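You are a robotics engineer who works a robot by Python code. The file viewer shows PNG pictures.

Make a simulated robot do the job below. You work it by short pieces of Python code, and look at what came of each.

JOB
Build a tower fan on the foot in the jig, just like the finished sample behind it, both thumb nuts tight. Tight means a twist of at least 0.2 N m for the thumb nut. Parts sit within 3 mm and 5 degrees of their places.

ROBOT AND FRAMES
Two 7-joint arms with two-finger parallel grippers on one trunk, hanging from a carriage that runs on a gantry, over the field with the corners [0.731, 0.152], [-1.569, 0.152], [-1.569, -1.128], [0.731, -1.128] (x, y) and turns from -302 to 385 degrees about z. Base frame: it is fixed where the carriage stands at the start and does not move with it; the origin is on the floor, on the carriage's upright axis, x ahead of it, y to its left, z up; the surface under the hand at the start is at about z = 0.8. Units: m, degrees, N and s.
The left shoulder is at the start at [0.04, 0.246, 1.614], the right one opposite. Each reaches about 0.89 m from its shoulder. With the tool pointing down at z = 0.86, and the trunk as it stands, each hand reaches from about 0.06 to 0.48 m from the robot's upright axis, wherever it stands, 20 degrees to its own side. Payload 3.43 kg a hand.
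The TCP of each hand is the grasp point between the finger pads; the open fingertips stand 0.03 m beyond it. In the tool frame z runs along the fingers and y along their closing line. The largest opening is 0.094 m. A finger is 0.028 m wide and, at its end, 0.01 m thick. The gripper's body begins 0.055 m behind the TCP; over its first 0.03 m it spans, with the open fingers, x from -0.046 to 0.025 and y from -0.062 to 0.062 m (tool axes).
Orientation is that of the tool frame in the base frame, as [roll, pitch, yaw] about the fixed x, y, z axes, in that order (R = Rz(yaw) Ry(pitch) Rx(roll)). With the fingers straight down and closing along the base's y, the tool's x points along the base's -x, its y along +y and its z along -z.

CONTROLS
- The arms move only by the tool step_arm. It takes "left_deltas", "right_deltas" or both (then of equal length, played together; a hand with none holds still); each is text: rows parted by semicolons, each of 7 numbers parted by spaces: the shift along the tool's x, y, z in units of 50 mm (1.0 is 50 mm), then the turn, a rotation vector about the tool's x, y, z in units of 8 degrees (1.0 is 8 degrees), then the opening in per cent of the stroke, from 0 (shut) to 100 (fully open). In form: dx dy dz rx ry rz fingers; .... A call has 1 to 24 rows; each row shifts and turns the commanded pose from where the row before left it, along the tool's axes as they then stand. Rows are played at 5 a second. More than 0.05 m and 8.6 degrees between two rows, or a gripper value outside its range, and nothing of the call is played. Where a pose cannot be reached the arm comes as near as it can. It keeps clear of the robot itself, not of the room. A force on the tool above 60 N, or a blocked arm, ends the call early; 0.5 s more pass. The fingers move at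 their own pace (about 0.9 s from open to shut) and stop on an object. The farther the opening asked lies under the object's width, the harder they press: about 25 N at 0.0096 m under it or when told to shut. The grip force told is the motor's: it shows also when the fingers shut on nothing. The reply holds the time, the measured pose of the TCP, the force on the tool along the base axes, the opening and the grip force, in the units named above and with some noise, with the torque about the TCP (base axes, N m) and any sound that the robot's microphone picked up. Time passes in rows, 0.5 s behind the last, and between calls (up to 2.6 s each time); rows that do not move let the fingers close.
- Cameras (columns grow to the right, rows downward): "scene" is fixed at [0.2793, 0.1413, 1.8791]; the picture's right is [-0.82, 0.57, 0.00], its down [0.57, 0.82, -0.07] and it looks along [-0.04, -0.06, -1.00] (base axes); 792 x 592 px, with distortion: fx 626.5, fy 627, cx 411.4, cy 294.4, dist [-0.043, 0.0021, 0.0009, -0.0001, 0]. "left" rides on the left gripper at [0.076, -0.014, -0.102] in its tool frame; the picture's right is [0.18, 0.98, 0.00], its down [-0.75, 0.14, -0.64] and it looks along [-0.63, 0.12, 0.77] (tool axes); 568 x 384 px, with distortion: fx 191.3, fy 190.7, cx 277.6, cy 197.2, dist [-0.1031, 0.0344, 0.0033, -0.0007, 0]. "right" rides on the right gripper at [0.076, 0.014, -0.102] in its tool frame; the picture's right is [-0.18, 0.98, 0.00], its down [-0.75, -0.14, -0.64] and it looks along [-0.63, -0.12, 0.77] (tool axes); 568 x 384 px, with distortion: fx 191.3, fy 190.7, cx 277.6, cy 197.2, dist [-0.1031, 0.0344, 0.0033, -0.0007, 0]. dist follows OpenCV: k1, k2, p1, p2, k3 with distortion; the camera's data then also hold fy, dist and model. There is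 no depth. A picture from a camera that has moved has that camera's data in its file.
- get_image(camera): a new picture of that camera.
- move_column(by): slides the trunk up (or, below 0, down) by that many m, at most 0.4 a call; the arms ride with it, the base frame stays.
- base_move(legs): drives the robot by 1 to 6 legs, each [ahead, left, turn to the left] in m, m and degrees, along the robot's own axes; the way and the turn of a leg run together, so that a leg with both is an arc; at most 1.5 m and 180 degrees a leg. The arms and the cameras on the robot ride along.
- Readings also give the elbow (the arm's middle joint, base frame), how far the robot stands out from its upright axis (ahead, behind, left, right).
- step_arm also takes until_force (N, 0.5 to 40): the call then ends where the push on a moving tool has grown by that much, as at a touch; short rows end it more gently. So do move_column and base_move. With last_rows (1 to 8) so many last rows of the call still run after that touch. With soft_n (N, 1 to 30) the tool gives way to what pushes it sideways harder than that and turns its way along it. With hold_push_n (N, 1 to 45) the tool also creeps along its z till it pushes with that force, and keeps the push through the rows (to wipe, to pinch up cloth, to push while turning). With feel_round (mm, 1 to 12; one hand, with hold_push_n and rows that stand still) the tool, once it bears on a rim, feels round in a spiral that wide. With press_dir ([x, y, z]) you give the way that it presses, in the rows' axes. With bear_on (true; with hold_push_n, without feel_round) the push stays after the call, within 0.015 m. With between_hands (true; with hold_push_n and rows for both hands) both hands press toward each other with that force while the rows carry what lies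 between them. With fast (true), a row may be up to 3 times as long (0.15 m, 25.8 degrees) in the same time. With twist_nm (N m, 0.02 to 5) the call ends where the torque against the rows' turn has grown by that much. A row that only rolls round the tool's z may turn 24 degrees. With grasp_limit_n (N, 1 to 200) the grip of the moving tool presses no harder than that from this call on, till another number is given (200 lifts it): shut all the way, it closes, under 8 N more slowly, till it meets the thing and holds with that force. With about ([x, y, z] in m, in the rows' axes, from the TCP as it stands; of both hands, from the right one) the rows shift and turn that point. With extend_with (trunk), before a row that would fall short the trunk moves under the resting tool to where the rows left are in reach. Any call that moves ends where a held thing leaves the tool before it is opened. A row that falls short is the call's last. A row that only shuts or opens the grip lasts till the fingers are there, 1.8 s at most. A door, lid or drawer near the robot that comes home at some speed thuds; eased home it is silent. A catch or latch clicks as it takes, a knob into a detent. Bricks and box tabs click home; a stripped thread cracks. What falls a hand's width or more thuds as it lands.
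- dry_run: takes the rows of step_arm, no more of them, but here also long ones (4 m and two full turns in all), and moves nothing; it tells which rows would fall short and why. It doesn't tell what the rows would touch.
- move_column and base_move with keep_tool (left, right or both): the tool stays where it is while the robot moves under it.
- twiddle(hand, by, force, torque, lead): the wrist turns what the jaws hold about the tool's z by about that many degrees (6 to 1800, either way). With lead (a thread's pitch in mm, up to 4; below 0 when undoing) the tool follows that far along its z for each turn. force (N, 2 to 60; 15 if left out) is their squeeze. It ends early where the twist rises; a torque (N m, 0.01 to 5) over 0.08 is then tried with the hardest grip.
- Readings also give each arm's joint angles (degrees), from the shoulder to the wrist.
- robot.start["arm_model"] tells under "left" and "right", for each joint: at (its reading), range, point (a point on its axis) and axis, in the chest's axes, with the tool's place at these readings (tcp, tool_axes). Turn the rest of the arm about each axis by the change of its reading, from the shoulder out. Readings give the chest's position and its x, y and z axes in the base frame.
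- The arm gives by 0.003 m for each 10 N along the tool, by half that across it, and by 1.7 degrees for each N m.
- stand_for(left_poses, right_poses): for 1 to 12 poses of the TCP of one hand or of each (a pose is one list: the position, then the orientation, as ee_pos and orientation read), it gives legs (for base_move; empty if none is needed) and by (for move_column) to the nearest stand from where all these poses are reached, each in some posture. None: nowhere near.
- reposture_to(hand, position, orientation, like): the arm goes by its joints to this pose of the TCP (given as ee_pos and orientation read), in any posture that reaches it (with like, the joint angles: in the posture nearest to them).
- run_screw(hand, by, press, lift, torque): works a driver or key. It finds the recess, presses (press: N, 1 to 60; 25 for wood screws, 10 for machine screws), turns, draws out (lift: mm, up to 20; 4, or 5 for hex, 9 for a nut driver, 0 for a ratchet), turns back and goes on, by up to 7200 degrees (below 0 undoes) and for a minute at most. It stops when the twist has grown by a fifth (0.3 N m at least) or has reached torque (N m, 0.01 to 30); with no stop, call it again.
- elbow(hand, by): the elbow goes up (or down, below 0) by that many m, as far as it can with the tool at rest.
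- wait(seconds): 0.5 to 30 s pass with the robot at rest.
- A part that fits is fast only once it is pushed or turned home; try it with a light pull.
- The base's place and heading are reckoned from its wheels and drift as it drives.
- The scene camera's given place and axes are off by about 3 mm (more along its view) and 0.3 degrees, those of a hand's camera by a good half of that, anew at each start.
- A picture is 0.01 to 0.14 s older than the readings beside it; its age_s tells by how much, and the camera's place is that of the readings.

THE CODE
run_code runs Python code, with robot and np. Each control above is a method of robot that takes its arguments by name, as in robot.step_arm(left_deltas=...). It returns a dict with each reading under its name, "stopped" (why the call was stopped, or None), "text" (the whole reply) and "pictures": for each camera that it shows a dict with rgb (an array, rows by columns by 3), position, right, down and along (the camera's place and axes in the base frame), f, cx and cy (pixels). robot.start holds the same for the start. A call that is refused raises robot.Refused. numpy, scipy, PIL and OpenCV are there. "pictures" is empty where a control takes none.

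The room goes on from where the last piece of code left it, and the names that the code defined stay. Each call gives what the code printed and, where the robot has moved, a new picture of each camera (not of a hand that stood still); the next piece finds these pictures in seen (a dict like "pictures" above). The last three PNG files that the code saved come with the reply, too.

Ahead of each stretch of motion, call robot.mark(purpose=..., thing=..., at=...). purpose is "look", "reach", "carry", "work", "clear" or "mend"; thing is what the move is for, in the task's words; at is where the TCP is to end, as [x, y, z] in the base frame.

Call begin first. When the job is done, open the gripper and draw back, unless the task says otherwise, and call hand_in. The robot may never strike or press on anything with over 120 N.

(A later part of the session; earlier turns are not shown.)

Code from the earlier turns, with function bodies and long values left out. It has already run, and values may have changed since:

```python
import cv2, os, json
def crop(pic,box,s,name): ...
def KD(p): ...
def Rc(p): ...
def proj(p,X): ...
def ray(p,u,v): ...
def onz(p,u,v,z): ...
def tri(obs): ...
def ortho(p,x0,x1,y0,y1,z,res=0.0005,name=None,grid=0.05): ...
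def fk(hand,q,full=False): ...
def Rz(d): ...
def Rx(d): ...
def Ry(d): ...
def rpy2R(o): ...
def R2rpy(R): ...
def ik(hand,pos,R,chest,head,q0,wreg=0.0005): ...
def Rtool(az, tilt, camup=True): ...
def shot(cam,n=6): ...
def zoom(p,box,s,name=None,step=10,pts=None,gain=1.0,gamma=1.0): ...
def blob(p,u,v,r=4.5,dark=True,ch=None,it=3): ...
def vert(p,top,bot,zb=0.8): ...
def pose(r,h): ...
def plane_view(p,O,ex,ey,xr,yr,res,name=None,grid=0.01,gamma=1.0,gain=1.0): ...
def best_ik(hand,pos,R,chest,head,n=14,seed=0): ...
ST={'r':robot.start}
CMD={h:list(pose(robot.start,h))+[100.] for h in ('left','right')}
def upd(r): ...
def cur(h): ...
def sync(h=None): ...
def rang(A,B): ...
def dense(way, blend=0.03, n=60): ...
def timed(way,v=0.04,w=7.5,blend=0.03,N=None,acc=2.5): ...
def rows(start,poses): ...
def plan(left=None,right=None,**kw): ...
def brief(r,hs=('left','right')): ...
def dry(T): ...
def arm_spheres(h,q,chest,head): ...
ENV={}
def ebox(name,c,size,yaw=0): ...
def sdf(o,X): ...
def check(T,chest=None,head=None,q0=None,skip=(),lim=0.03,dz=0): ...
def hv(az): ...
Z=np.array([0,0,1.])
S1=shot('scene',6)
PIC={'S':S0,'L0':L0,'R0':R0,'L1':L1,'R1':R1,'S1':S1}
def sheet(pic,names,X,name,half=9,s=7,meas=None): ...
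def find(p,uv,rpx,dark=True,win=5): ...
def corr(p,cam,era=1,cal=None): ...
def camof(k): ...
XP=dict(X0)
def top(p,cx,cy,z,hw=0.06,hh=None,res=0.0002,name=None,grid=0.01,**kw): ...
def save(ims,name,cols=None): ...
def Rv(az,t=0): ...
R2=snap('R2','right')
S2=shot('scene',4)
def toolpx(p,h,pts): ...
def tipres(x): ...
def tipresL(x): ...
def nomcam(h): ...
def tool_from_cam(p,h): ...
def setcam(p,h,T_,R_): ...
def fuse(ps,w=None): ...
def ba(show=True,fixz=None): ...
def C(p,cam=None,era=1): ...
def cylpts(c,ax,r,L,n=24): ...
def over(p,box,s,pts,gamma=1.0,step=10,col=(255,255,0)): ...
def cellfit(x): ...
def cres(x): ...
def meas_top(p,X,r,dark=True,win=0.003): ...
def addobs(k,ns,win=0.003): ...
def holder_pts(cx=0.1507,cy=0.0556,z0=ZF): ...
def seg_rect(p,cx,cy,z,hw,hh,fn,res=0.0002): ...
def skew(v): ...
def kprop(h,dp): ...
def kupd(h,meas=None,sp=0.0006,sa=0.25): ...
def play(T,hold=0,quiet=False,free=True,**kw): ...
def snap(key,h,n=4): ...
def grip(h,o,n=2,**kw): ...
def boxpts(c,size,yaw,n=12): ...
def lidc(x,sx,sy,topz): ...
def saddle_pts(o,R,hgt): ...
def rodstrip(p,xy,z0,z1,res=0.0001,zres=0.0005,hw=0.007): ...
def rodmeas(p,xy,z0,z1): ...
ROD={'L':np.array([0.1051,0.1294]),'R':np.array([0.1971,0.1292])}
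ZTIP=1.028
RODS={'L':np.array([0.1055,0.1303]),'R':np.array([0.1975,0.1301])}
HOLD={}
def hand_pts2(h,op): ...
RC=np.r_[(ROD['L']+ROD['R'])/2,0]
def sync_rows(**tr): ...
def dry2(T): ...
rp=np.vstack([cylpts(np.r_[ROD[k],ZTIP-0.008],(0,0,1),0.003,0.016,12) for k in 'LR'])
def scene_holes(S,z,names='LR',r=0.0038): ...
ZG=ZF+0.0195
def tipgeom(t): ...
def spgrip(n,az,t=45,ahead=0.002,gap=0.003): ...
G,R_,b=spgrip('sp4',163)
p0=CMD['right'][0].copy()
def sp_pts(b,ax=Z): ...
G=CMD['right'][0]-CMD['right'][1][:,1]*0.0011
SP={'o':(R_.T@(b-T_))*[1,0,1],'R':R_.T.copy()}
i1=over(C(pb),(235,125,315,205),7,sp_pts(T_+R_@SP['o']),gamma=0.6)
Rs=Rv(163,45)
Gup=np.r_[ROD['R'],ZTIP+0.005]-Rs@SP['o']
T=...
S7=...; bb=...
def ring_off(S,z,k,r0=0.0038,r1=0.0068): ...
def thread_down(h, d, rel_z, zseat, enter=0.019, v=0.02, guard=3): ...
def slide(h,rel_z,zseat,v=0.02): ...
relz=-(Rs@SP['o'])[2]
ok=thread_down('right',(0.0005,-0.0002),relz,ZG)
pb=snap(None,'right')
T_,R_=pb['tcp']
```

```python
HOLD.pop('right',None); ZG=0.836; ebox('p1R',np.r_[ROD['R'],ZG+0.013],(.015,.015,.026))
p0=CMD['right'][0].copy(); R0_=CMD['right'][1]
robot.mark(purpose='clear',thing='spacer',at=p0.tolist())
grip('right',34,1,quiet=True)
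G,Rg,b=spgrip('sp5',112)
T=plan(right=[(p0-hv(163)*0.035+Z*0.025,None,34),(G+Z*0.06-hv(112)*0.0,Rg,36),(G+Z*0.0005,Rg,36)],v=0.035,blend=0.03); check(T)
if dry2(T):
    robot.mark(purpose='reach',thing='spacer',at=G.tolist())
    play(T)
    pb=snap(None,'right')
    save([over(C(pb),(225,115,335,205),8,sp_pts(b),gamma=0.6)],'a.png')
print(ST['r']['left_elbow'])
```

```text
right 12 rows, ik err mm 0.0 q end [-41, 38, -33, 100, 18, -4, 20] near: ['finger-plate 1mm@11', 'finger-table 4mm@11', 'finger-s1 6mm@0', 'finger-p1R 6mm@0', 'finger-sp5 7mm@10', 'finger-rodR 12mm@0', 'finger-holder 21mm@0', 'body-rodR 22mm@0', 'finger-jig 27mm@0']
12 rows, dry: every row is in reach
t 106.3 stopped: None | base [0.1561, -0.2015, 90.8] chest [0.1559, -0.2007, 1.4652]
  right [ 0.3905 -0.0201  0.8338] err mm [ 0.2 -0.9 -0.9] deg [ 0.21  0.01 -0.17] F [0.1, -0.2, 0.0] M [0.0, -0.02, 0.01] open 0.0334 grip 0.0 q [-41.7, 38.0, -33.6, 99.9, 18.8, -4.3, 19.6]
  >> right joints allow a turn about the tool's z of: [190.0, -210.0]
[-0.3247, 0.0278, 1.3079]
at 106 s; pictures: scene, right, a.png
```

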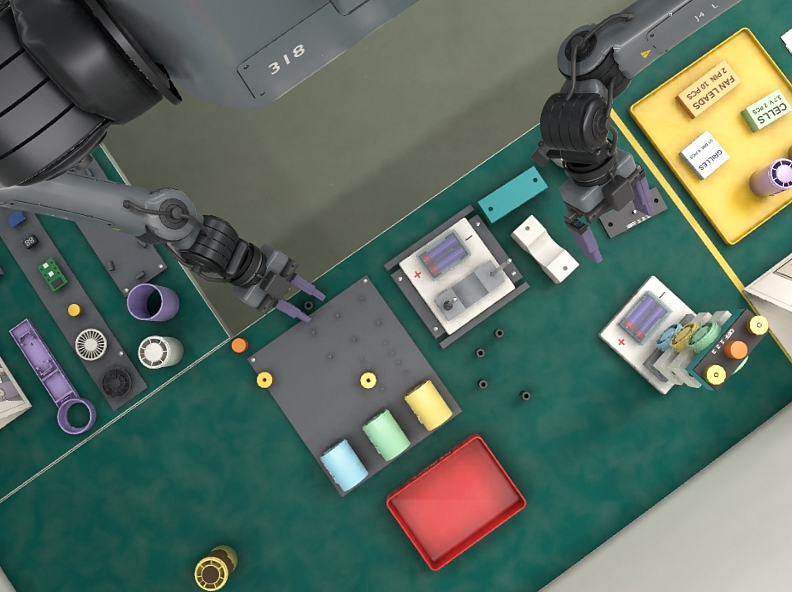

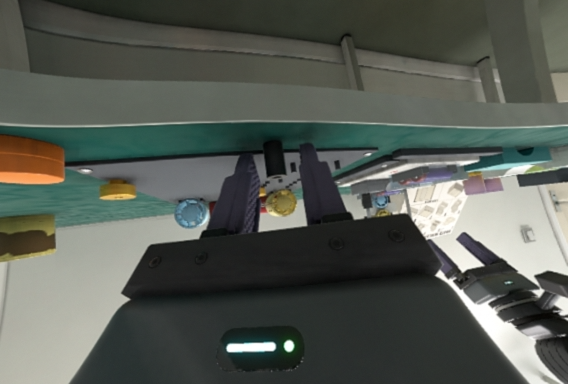

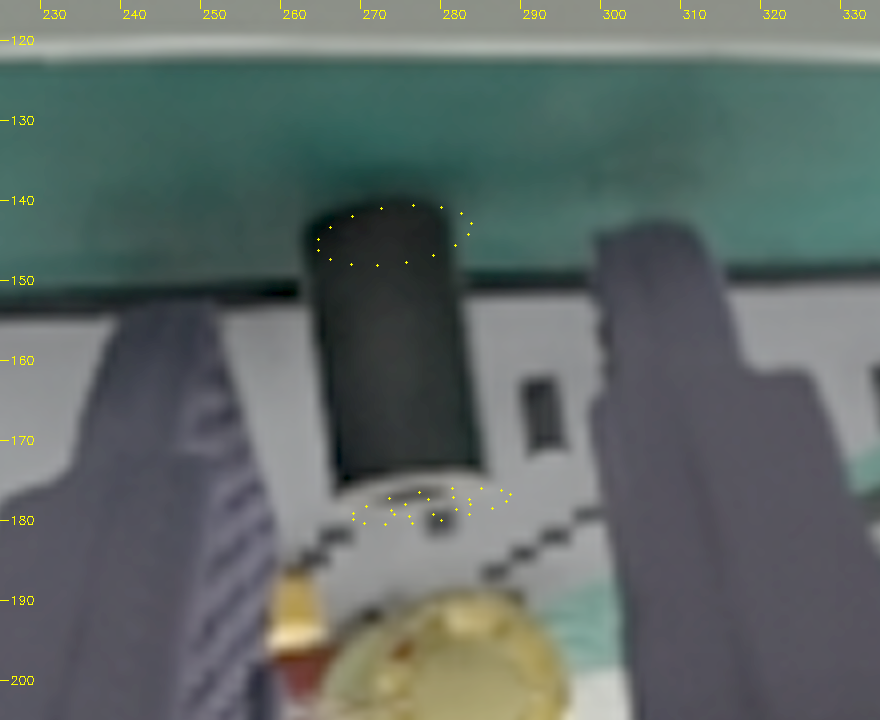

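```python
G=CMD['right'][0]-CMD['right'][1][:,1]*0.0015
play({'right':[(G,CMD['right'][1],30),(G,CMD['right'][1],0),(G,CMD['right'][1],0)]})
pb=snap(None,'right'); T_,R_=pb['tcp']
SP={'o':(R_.T@(b-Z*0.001-T_))*[1,0,1],'R':R_.T.copy()}; print(SP['o']); ENV.pop('sp5')
HOLD['right']=(sp_pts(np.zeros(3))@SP['R'].T+SP['o'],15)
i1=over(C(pb),(235,125,315,205),7,sp_pts(T_+R_@SP['o']),gamma=0.6)
Rs=Rv(100,45); Gup=np.r_[ROD['L'],ZTIP+0.005]-Rs@SP['o']
T=plan(right=[(G+Z*0.07,Rg,0),(Gup+np.array([0.06,-0.05,0.02]),Rs,0),(Gup+Z*0.018,Rs,0),(Gup,Rs,0)],blend=[0.04,0.04,0.012],v=0.045); check(T)
T3=plan(right=[(G+Z*0.07,Rg,0),(Gup+np.array([0.06,-0.05,0.02]),Rs,0),(Gup+Z*0.018,Rs,0),(Gup,Rs,0),(Gup-Z*0.197,Rs,0)],blend=[0.04,0.04,0.012,0],v=0.045); q=check(T3); ok=dry2(T3)
if ST['r']['right_opening']>0.011 and ok:
    robot.mark(purpose='carry',thing='spacer',at=[Gup[0],Gup[1],ZG+0.034])
    play(T)
    pb=snap(None,'right'); T_,R_=pb['tcp']; bb=T_+R_@SP['o']; S7=shot('scene',6); print(bb)
    save([i1,over(C(pb),(235,105,315,205),7,np.vstack([sp_pts(bb),rp]),gamma=0.6),top(C(S7),*RODS['L'],bb[2]+0.026,0.02,res=0.00008,grid=0.005,gamma=0.6)],'a.png')
    ring_off(S7,bb[2]+0.026,'L')
```

```text
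t 107.3 stopped: None | base [0.1561, -0.2015, 90.8] chest [0.156, -0.2007, 1.4652]
  right [ 0.3911 -0.0193  0.8353] err mm [-0.7 -0.1  1.3] deg [ 0.11 -0.03 -0.26] F [-0.2, -0.6, -1.1] M [0.01, 0.01, 0.03] open 0.0131 grip 25.2 q [-41.7, 38.2, -33.4, 99.9, 18.7, -4.3, 19.8]
  >> left_mean force: [-0.15, 0.07, 0.47] | right_mean force: [-0.07, -0.04, 0.0] | right joints allow a turn about the tool's z of: [190.0, -210.0]
[0.0155 0.     0.035 ]
right 13 rows, ik err mm 0.0 q end [-32, -17, -51, 118, 58, -31, -46] near: ['held-rodL 6mm@12', 'held-plate 7mm@0', 'finger-rodL 10mm@12', 'held-table 11mm@0', 'finger-plate 13mm@0', 'finger-table 16mm@0']
right 17 rows, ik err mm 0.0 q end [-25, -11, -37, 85, 34, -17, -13] near: ['held-s1 -1mm@16', 'held-rodL -0mm@12', 'finger-rodL 4mm@12', 'finger-s1 4mm@16', 'held-plate 8mm@0', 'held-table 12mm@0', 'finger-plate 13mm@0', 'body-rodL 15mm@15', 'finger-table 17mm@0', 'held-jig 20mm@16', 'finger-jig 25mm@16', 'body-rodR 27mm@13']
17 rows, dry: every row is in reach
t 110.9 stopped: None | base [0.1561, -0.2015, 90.8] chest [0.1585, -0.1997, 1.4635]
  right [0.1083 0.115  1.0708] err mm [ 0.8 -0.9  2.1] deg [ 0.07  0.16 -0.26] F [0.2, 0.1, 0.3] M [-0.03, -0.01, 0.04] open 0.0131 grip 25.0 q [-18.8, -6.8, -61.3, 116.7, 73.4, -38.4, -39.5]
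  >> right joints allow a turn about the tool's z of: [10.0, -130.0]
[0.1056 0.1284 1.035 ]
ring off mm [-3.3 -2.5]
at 111 s; pictures: scene, right, a.png
```

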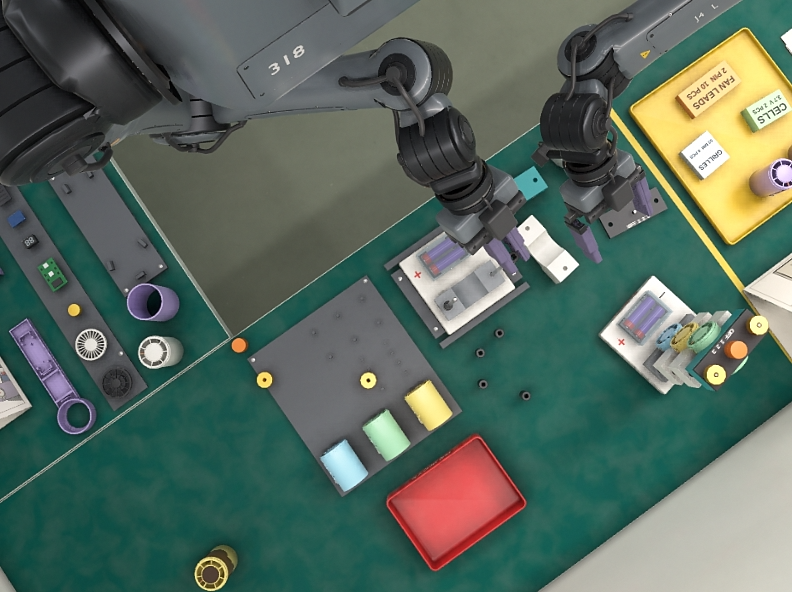

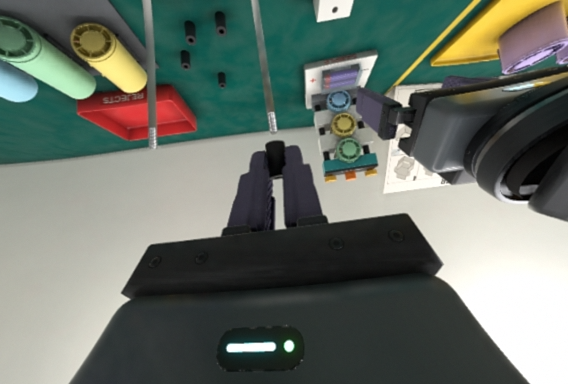

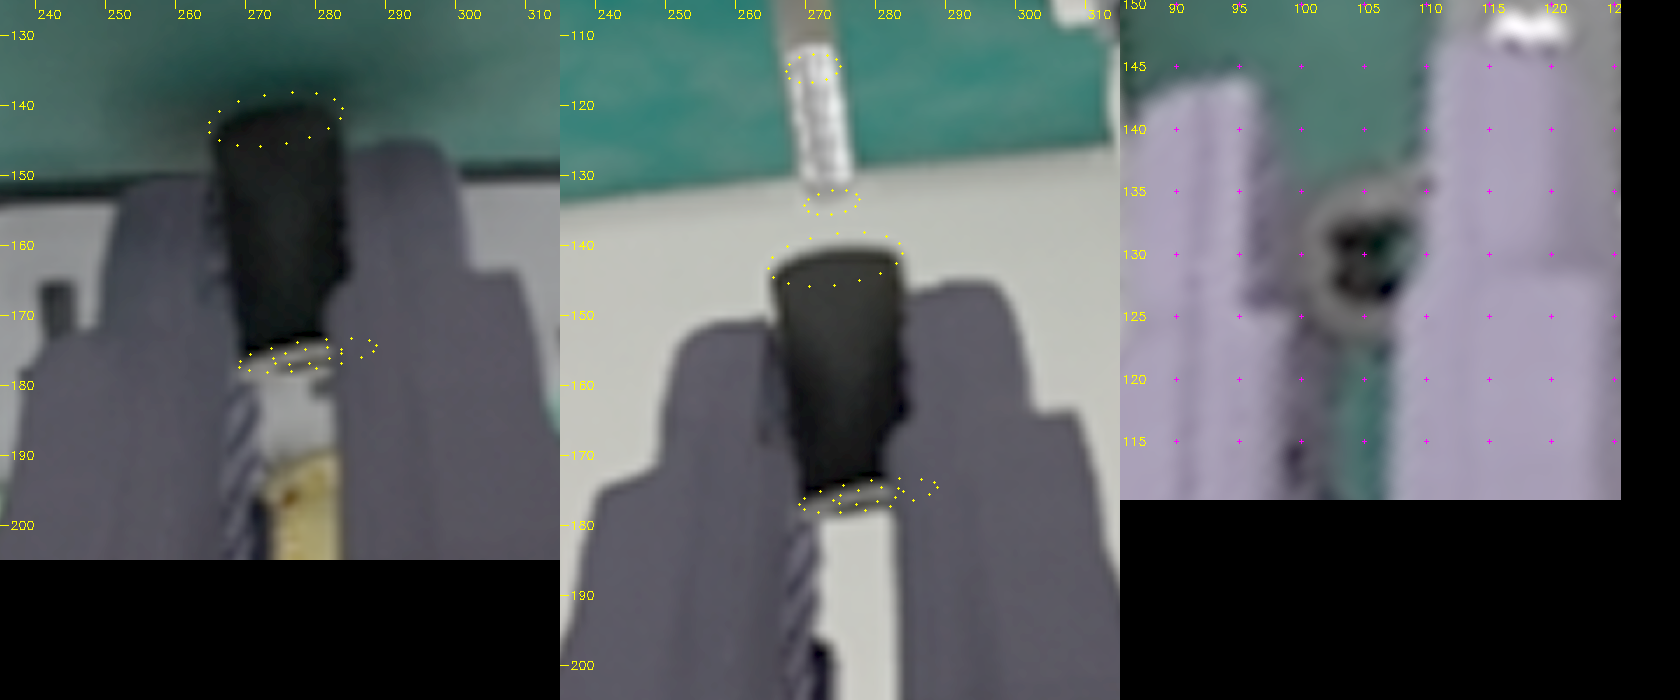

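```python
print(ST['r']['chest axes'],ST['r']['right_elbow'],ST['r']['stands out'])
relz=-(Rs@SP['o'])[2]-0.0008
ok=thread_down('right',(-0.0001,0.0007),relz,ZG,enter=0.021); print(ok,ST['r']['chest axes'])
pb=snap(None,'right'); T_,R_=pb['tcp']
save([over(C(pb),(205,95,355,215),6,sp_pts(T_+R_@SP['o']),gamma=0.6)],'a.png')
```

```text
[[-0.014, 0.9999, 0.0001], [-0.9999, -0.014, 0.0], [0.0, -0.0001, 1.0]] [0.3363, -0.2506, 1.1436] [0.41, 0.127, 0.558, 0.31]
t 115.1 stopped: None | base [0.1561, -0.2015, 90.8] chest [0.156, -0.2007, 1.4641]
  right [0.1079 0.1161 0.8812] err mm [0.  0.2 0.3] deg [-0.14  0.09 -0.15] F [1.7, -1.4, 0.1] M [-0.01, -0.02, 0.0] open 0.0131 grip 25.0 q [-18.2, -3.3, -50.0, 85.5, 43.0, -24.1, -3.3]
  >> right joints allow a turn about the tool's z of: [30.0, -360.0]
t 116.7 stopped: stopped in row 5 (right hand): the force on the tool changed by as much as was asked; the commanded pose now lies on the row's line, as far along as the tool got | base [0.1561, -0.2015, 90.8] chest [0.1559, -0.2006, 1.4641]
  right [0.1073 0.1149 0.8716] err mm [-0.6 -1.  -0. ] deg [ 0.07  0.06 -0.22] F [-0.3, -0.5, -0.5] M [0.0, 0.0, 0.01] open 0.0131 grip 25.1 q [-17.8, -3.4, -49.5, 83.6, 41.9, -22.9, -1.9]
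  >> right joints allow a turn about the tool's z of: [20.0, -360.0] | stopped in row 5 (right hand): the force on the tool changed by as much as was asked; the commanded pose now lies on the row's line, as far along as the tool got
underside at 0.8367, expected 0.8360
True [[-0.014, 0.9999, -0.0001], [-0.9999, -0.014, 0.0], [0.0, 0.0001, 1.0]]
at 117 s; pictures: scene, right, a.png
```

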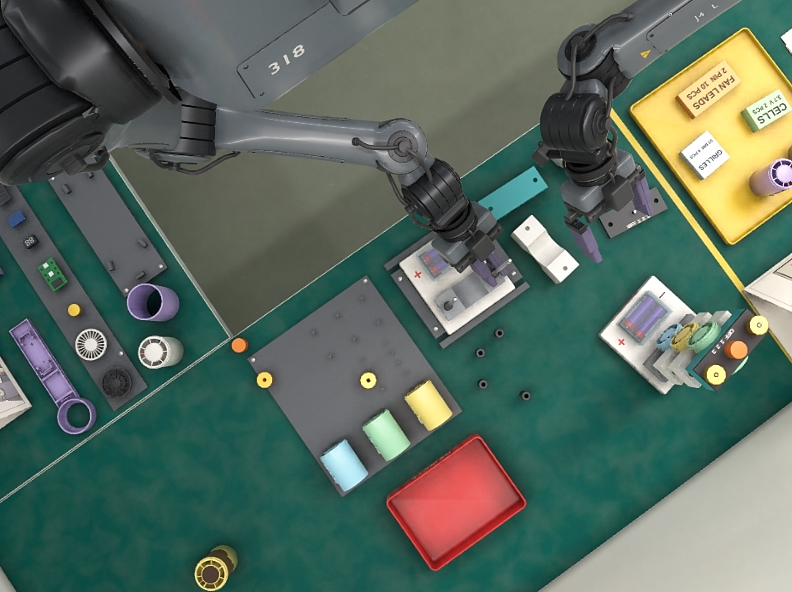

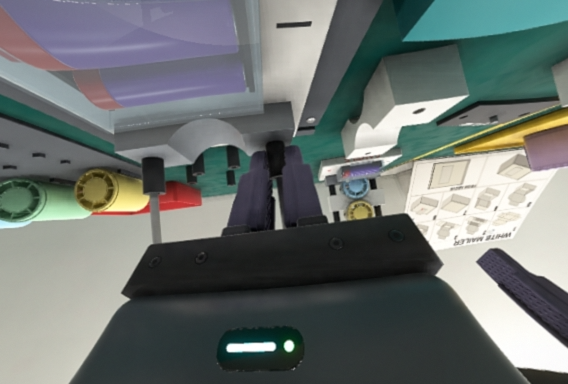

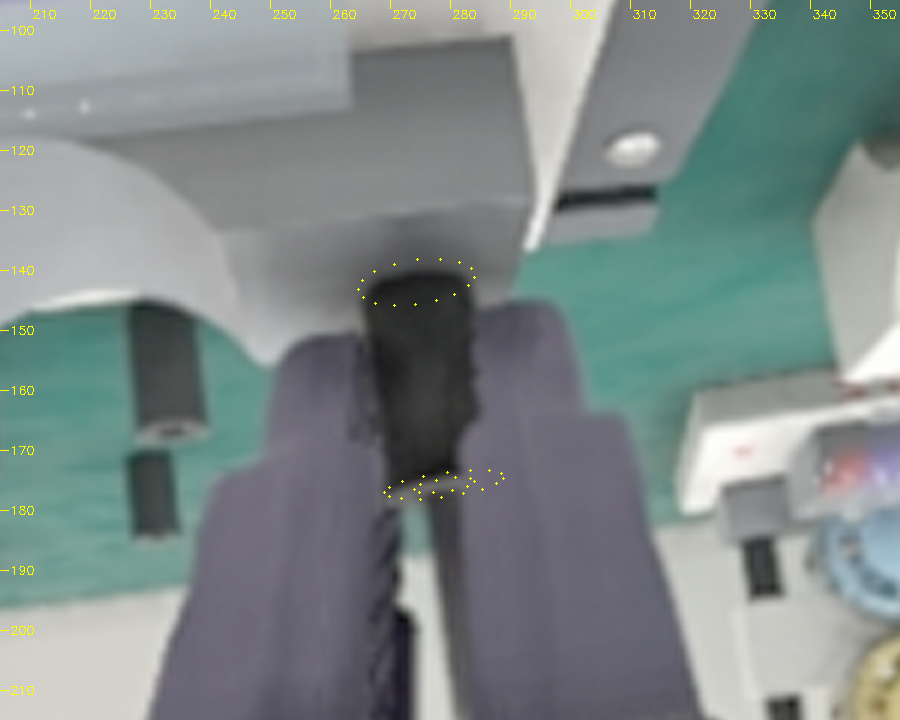

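```python
Sc=C(S2); a=onz(Sc,590+1181/7,260+453/7,1.028); b_=onz(Sc,590+881/7,260+801/7,1.028); print(a,b_,np.linalg.norm(a-b_))
SO=(a+b_)/2*[1,1,0]; sa=np.degrees(np.arctan2(*(b_-a)[[1,0]])); print(SO,sa); ex,ey=hv(sa),hv(sa+90)
L7=PIC['L7']; R16=PIC['R16']
save([plane_view(C(L7),SO-ey*0.035,ex,Z,(-0.075,0.075),(0.80,1.05),0.00028),plane_view(C(S1),SO-ey*0.035,ex,Z,(-0.075,0.075),(0.80,1.05),0.00028),plane_view(C(R16),SO-ey*0.035,ex,Z,(-0.075,0.075),(0.80,1.05),0.00028)],'a.png')
save([plane_view(C(L7),SO-ey*0.022,ex,Z,(-0.075,0.075),(0.80,1.05),0.00028),plane_view(C(R16),SO-ey*0.022,ex,Z,(-0.075,0.075),(0.80,1.05),0.00028),plane_view(C(S1),SO+Z*0.9635,ex,ey,(-0.075,0.075),(-0.06,0.06),0.00028)],'b.png')
save([top(Sc,0.405,0.25,0.832,0.13,0.05),top(C(R2,'right'),0.405,0.25,0.832,0.13,0.05)],'c.png',1)
```

```text
[-0.1227  0.4007  1.028 ] [-0.0328  0.4196  1.028 ] 0.09186320073128305
[-0.0778  0.4101  0.    ] 11.896833654698993
at 117 s; pictures: a.png, b.png, c.png
```

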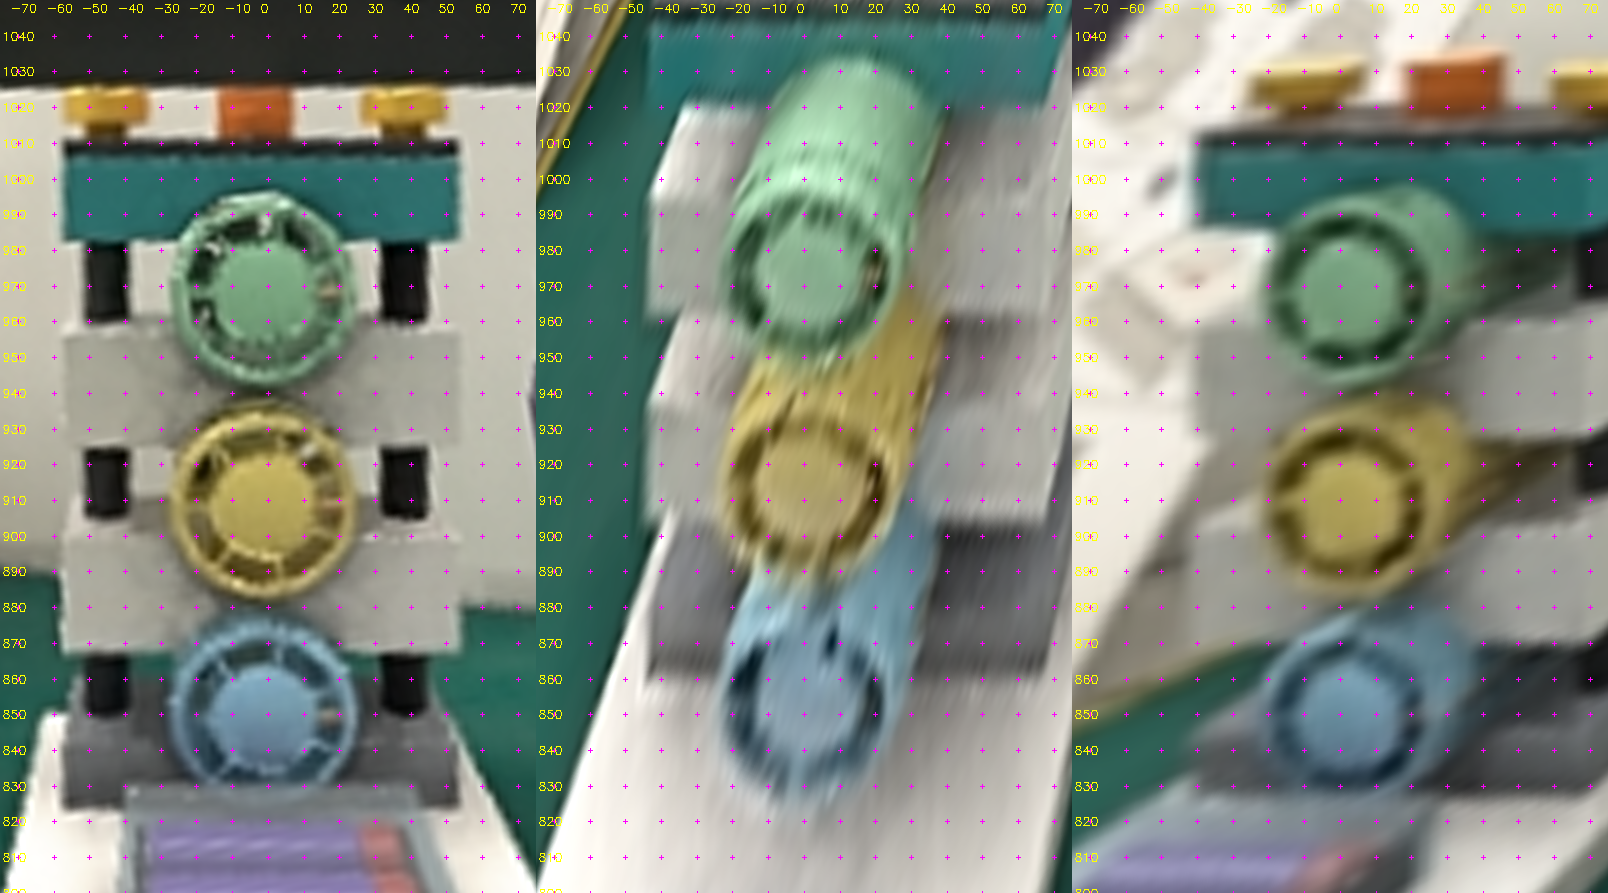

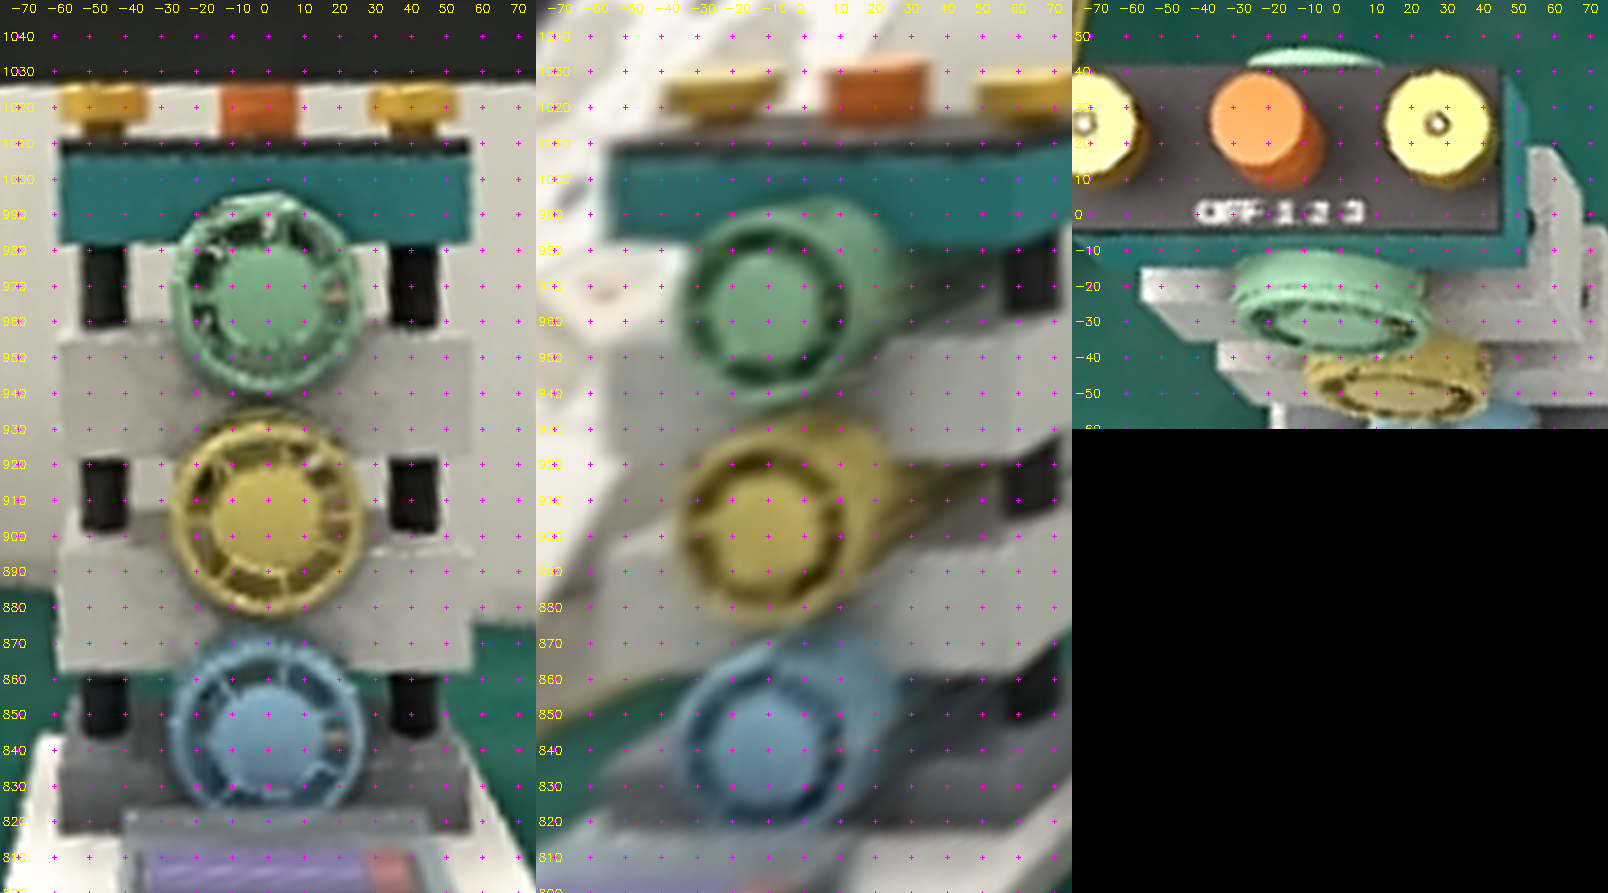

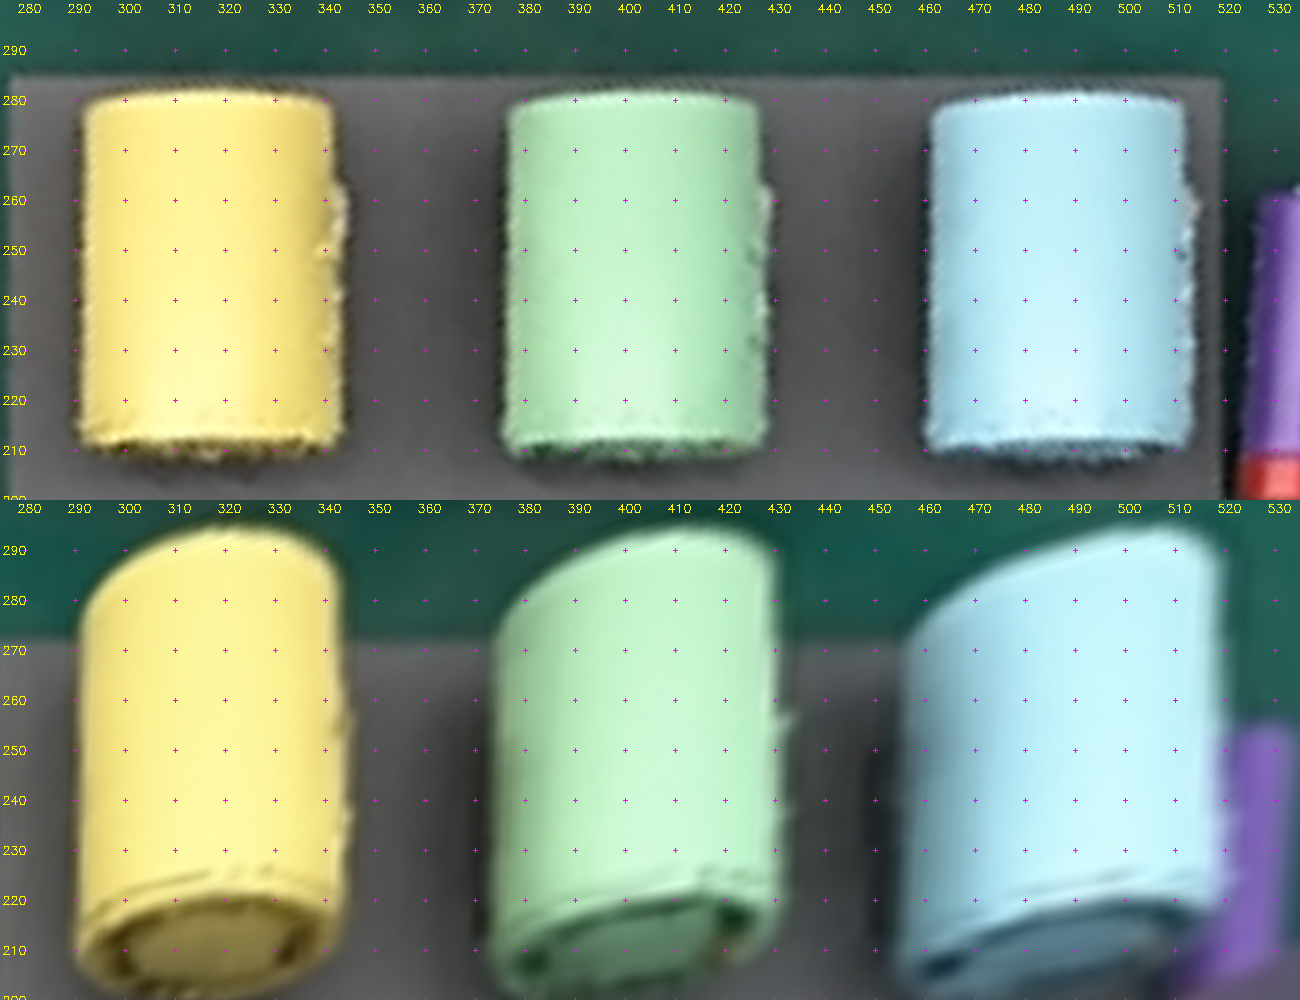

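```python
HOLD.pop('right',None); ebox('p1L',np.r_[ROD['L'],ZG+0.013],(.015,.015,.026))
DR={'Y':np.array([0.3167,0.2443,0.8307]),'G':np.array([0.4017,0.2443,0.8307]),'B':np.array([0.4867,0.2443,0.8307])}
for k,c in DR.items(): ebox('d'+k,c,(.053,.069,.052))
ebox('nut0',XP['nut0']-Z*0.007,(.026,.026,.014)); ebox('nut1',XP['nut1']-Z*0.007,(.026,.026,.014))
kn=onz(C(S1),239.5,345.3,0.82); print('knob',kn); ebox('knob',(kn[0],kn[1],0.81),(.024,.024,.02))
RD=Rv(90,45); DOFF=np.array([0,-0.028-0.0111,-0.016+0.0309])
p0=CMD['right'][0].copy(); G=DR['B']+DOFF
def op(h,o): CMD[h][2]=o
op('right',32)
way=[(p0-hv(100)*0.045+Z*0.03,None,32),((0.30,0.06,0.90),RD,70),(G+np.array([0,-0.06,0.04]),RD,70),(G+np.array([0,-0.022,0.012]),RD,70)]
T=plan(right=way,v=0.045,blend=0.03); check(T); ok=dry2(T)
Gs=np.r_[RC[:2],0.8485]+DOFF
T2=plan(right=way+[(G,RD,70),(G+np.array([0,-0.015,0.05]),RD,55),((0.26,Gs[1]-0.056,0.905),RD,55),(Gs+np.array([0,-0.056,0.04]),RD,55),(Gs+Z*0.025,RD,55),(Gs,RD,55)],v=0.045,blend=0.02); check(T2,skip=('dB',)); dry2(T2)
op('right',0)
```

```text
knob [ 0.5192 -0.0187  0.82  ]
right 13 rows, ik err mm 0.0 q end [-22, 36, -24, 94, 10, -23, 38] near: ['finger-p1L 6mm@0', 'finger-dB 6mm@12', 'finger-s1 11mm@0', 'finger-rodL 11mm@0', 'finger-dG 16mm@12', 'finger-plate 21mm@12', 'finger-rodR 25mm@2', 'finger-table 26mm@12', 'body-rodL 27mm@0', 'finger-holder 28mm@1']
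13 rows, dry: every row is in reach
right 25 rows, ik err mm 0.0 q end [-23, -3, -47, 85, 48, -19, 1] near: ['finger-s1 1mm@24', 'finger-p1R 3mm@24', 'finger-p1L 3mm@24', 'finger-rodR 9mm@24', 'finger-rodL 9mm@24', 'finger-holder 9mm@24', 'finger-dG 16mm@11', 'finger-jig 16mm@24', 'finger-plate 25mm@11', 'body-rodL 27mm@0', 'finger-table 30mm@11']
25 rows, dry: every row is in reach
at 117 s; pictures: scene
```

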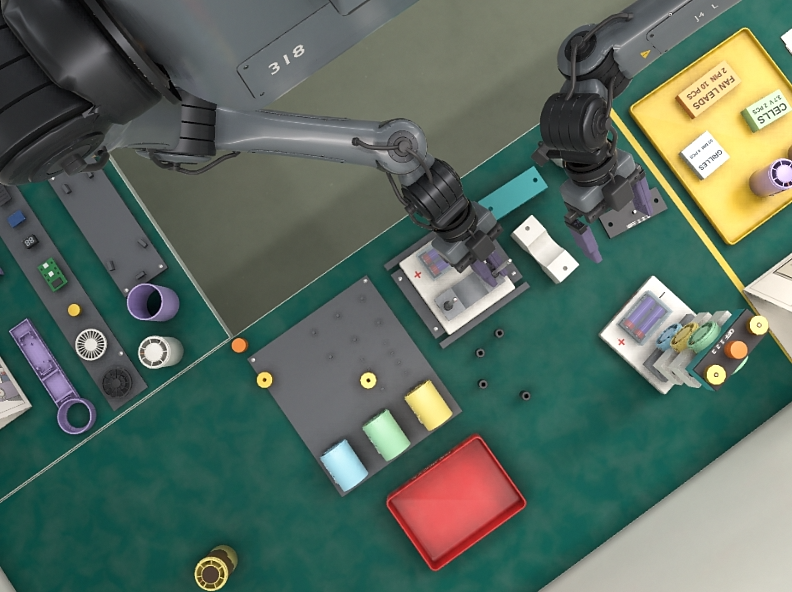

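```python
DOFF=np.array([0,-0.028-0.0111,-0.0145+0.0309]); G=DR['B']+DOFF
robot.mark(purpose='clear',thing='spacer',at=p0.tolist())
grip('right',32,1,quiet=True)
way=[(p0-hv(100)*0.05+Z*0.03,None,32),((0.30,0.055,0.90),RD,70),(G+np.array([0,-0.06,0.04]),RD,70),(G+np.array([0,-0.022,0.012]),RD,70)]
robot.mark(purpose='reach',thing='blue drum',at=G.tolist())
play(plan(right=way,v=0.045,blend=0.03))
pb=snap('R18','right'); S8=shot('scene',4)
def drum_pts(c,ax=(0,1,0)): return cylpts(np.array(c),ax,0.026,0.069,32)
save([over(C(pb),(215,105,345,215),6,drum_pts(DR['B'])),plane_view(C(pb),(0,DR['B'][1]-0.0345,0),(1,0,0),Z,(0.447,0.527),(0.795,0.87),0.00012,grid=0.005),top(C(S8),0.487,0.235,0.8307,0.05,0.06)],'a.png',2)
```

```text
t 120.5 stopped: None | base [0.1561, -0.2015, 90.8] chest [0.1559, -0.2006, 1.4641]
  right [0.4871 0.1834 0.8573] err mm [ 0.4  0.2 -1.8] deg [ 0.1  -0.07  0.03] F [-0.2, 0.2, -0.2] M [0.04, 0.0, -0.01] open 0.066 grip 0.1 q [-21.6, 36.6, -24.1, 94.0, 10.5, -22.7, 38.5]
  >> right joints allow a turn about the tool's z of: [180.0, -250.0]
at 120 s; pictures: scene, right, a.png
```

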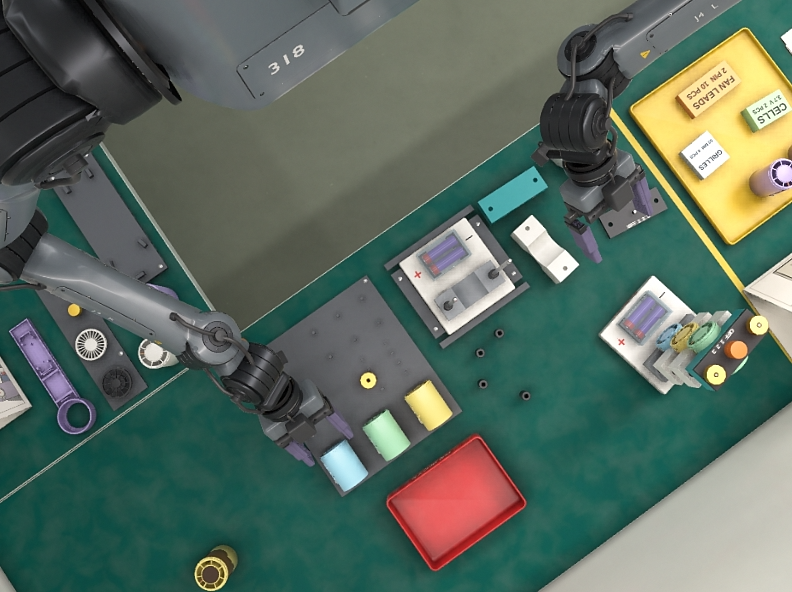

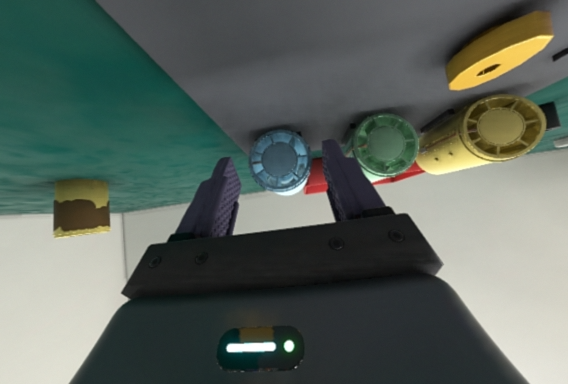

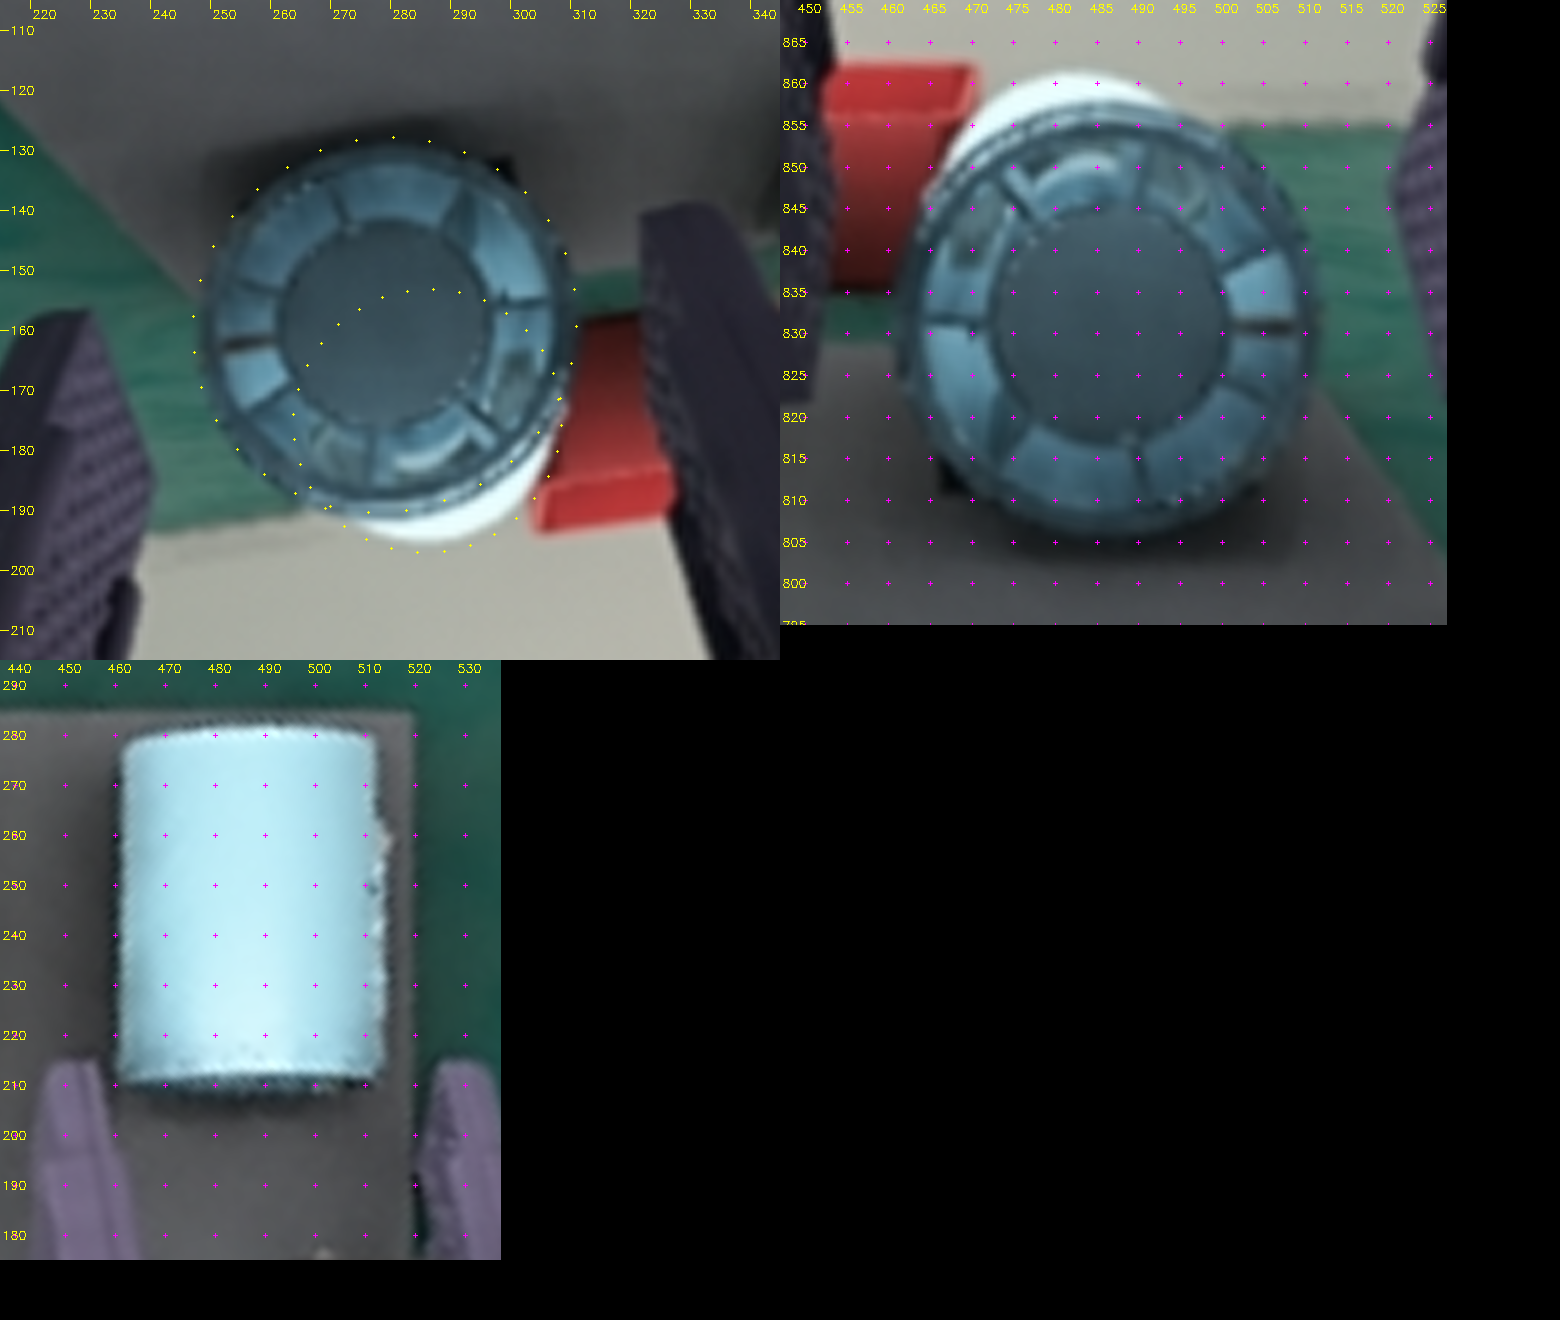

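```python
G=DR['B']+DOFF+np.array([-0.0002,0,0.0002])
play(plan(right=[(G,RD,70)],v=0.012),quiet=True)
grip('right',0,2)
pb=snap(None,'right'); T_,R_=pb['tcp']; S8=shot('scene',4)
DH={'o':(R_.T@(DR['B']-T_))*[1,0,1]}; print(DH)
save([over(C(pb),(215,105,345,215),6,drum_pts(DR['B'])),top(C(S8),0.487,0.235,0.8307,0.05,0.06)],'a.png',2)
```

```text
t 122.9 stopped: None | base [0.1561, -0.2015, 90.8] chest [0.1559, -0.2005, 1.4641]
  right [0.485  0.206  0.8465] err mm [-0.8  0.2 -0.5] deg [ 0.09 -0.08  0.02] F [0.2, 0.6, -0.4] M [0.0, 0.01, 0.02] open 0.0519 grip 24.9 q [-17.5, 34.7, -24.6, 89.8, 8.7, -22.3, 38.2]
  >> left_mean force: [-0.04, 0.32, -0.02] | right_mean force: [-0.18, 0.06, -0.07] | right joints allow a turn about the tool's z of: [170.0, -270.0]
{'o': array([-0.0159, -0.    ,  0.0388])}
at 123 s; pictures: scene, right, a.png
```

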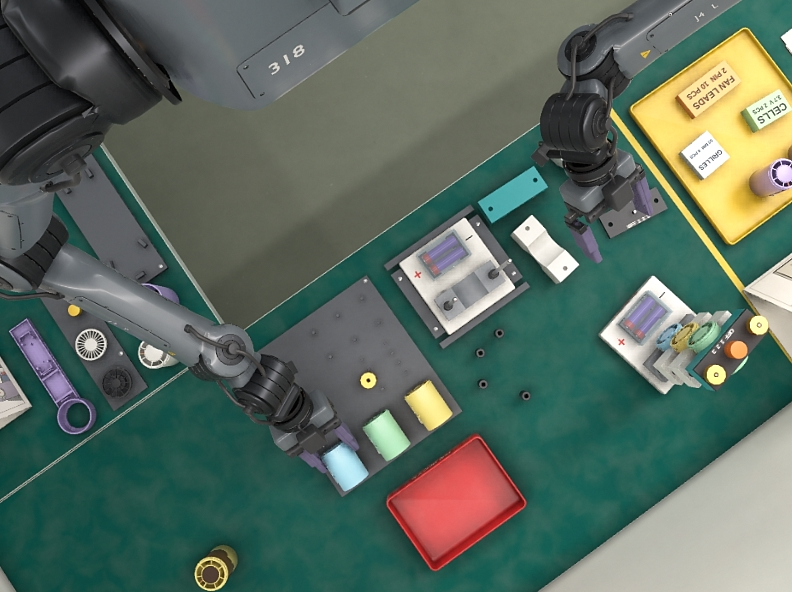

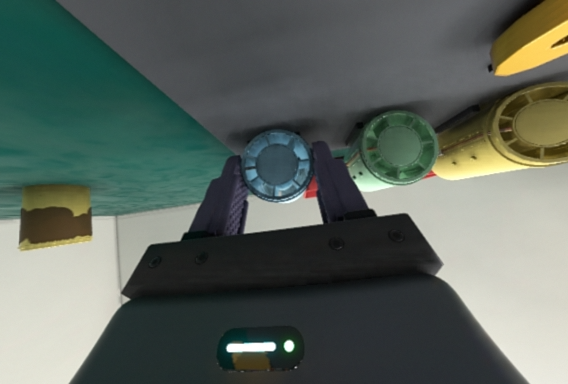

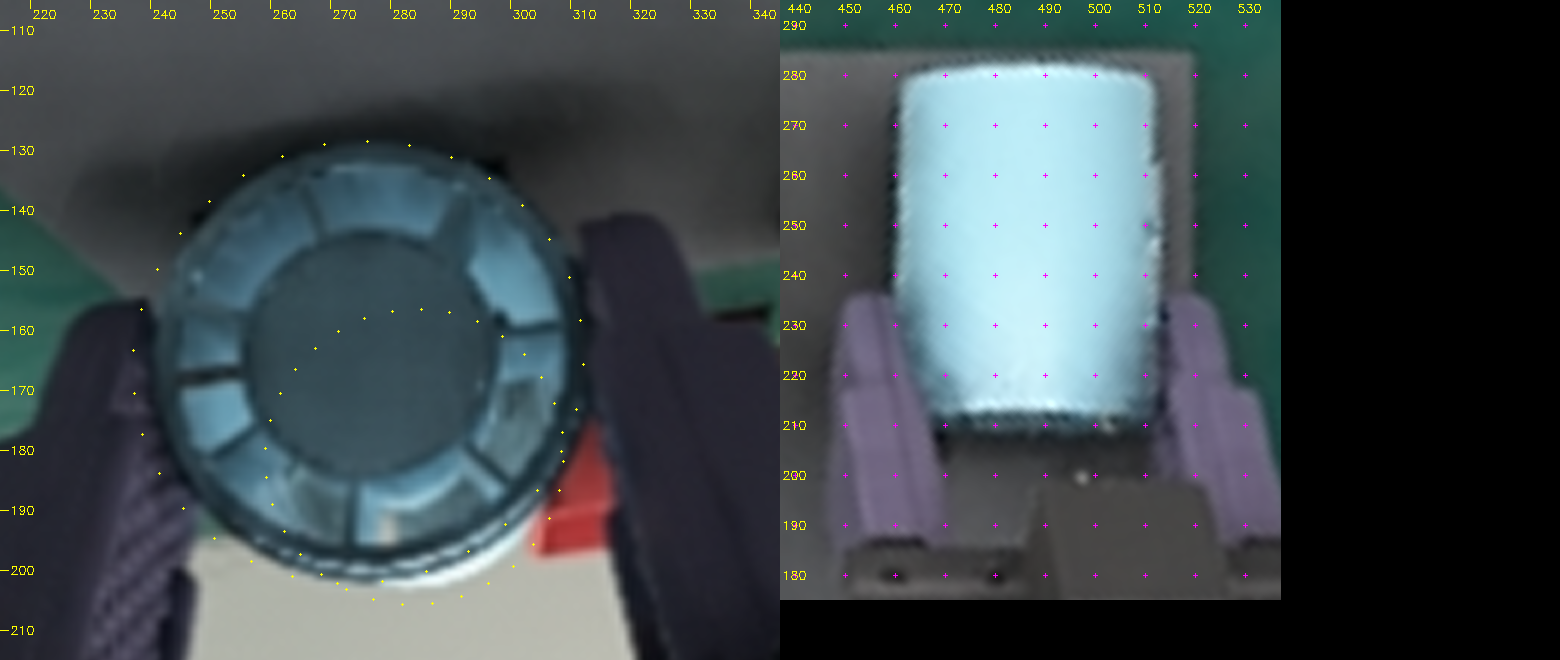

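```python
ENV.pop('dB'); HOLD['right']=(drum_pts((0,0,0))@RD+DH['o'],55)
def carry_drum(zc,G,name):
    Rs=Rz(-0.12)@RD; Gs=np.r_[RC[:2],zc]-Rs@DH['o']; zt=max(0.905,Gs[2]+0.035)
    way=[(G+np.array([0,-0.012,0.045]),RD,0),((G[0]-0.03,Gs[1]+0.02,zt),RD,0),((0.235,Gs[1]-0.064,zt),Rs,0),((Gs[0],Gs[1]-0.064,Gs[2]+0.033),Rs,0),(Gs+Z*0.026,Rs,0),(Gs+Z*0.012,Rs,0)]
    if G[0]<0.34: way[1]=((G[0]-0.01,Gs[1]-0.02,zt),RD,0)
    T=plan(right=way,v=0.035,blend=[0.02,0.05,0.03,0.022,0.008]); check({'right':plan(right=way,v=0.012,blend=[0.02,0.05,0.03,0.022,0.008])['right']})
    return T,Gs,Rs
T,Gs,Rs=carry_drum(0.8485,CMD['right'][0].copy(),'blue'); ok=dry2(T)
```

```text
right 45 rows, ik err mm 0.0 q end [-24, -4, -47, 88, 48, -20, -2] near: ['held-plate 3mm@0', 'finger-p1R 4mm@44', 'finger-p1L 4mm@44', 'held-table 8mm@0', 'finger-rodR 8mm@43', 'finger-rodL 8mm@43', 'finger-s1 10mm@44', 'held-holder 11mm@41', 'held-s1 12mm@44', 'finger-plate 15mm@0', 'held-p1R 16mm@40', 'held-p1L 16mm@40', 'finger-dG 16mm@0', 'held-rodR 17mm@39', 'held-rodL 17mm@39', 'held-dG 18mm@9', 'held-jig 19mm@44', 'finger-holder 19mm@44', 'finger-table 20mm@0', 'finger-jig 30mm@44']
17 rows, dry: every row is in reach
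at 123 s; pictures: scene
```

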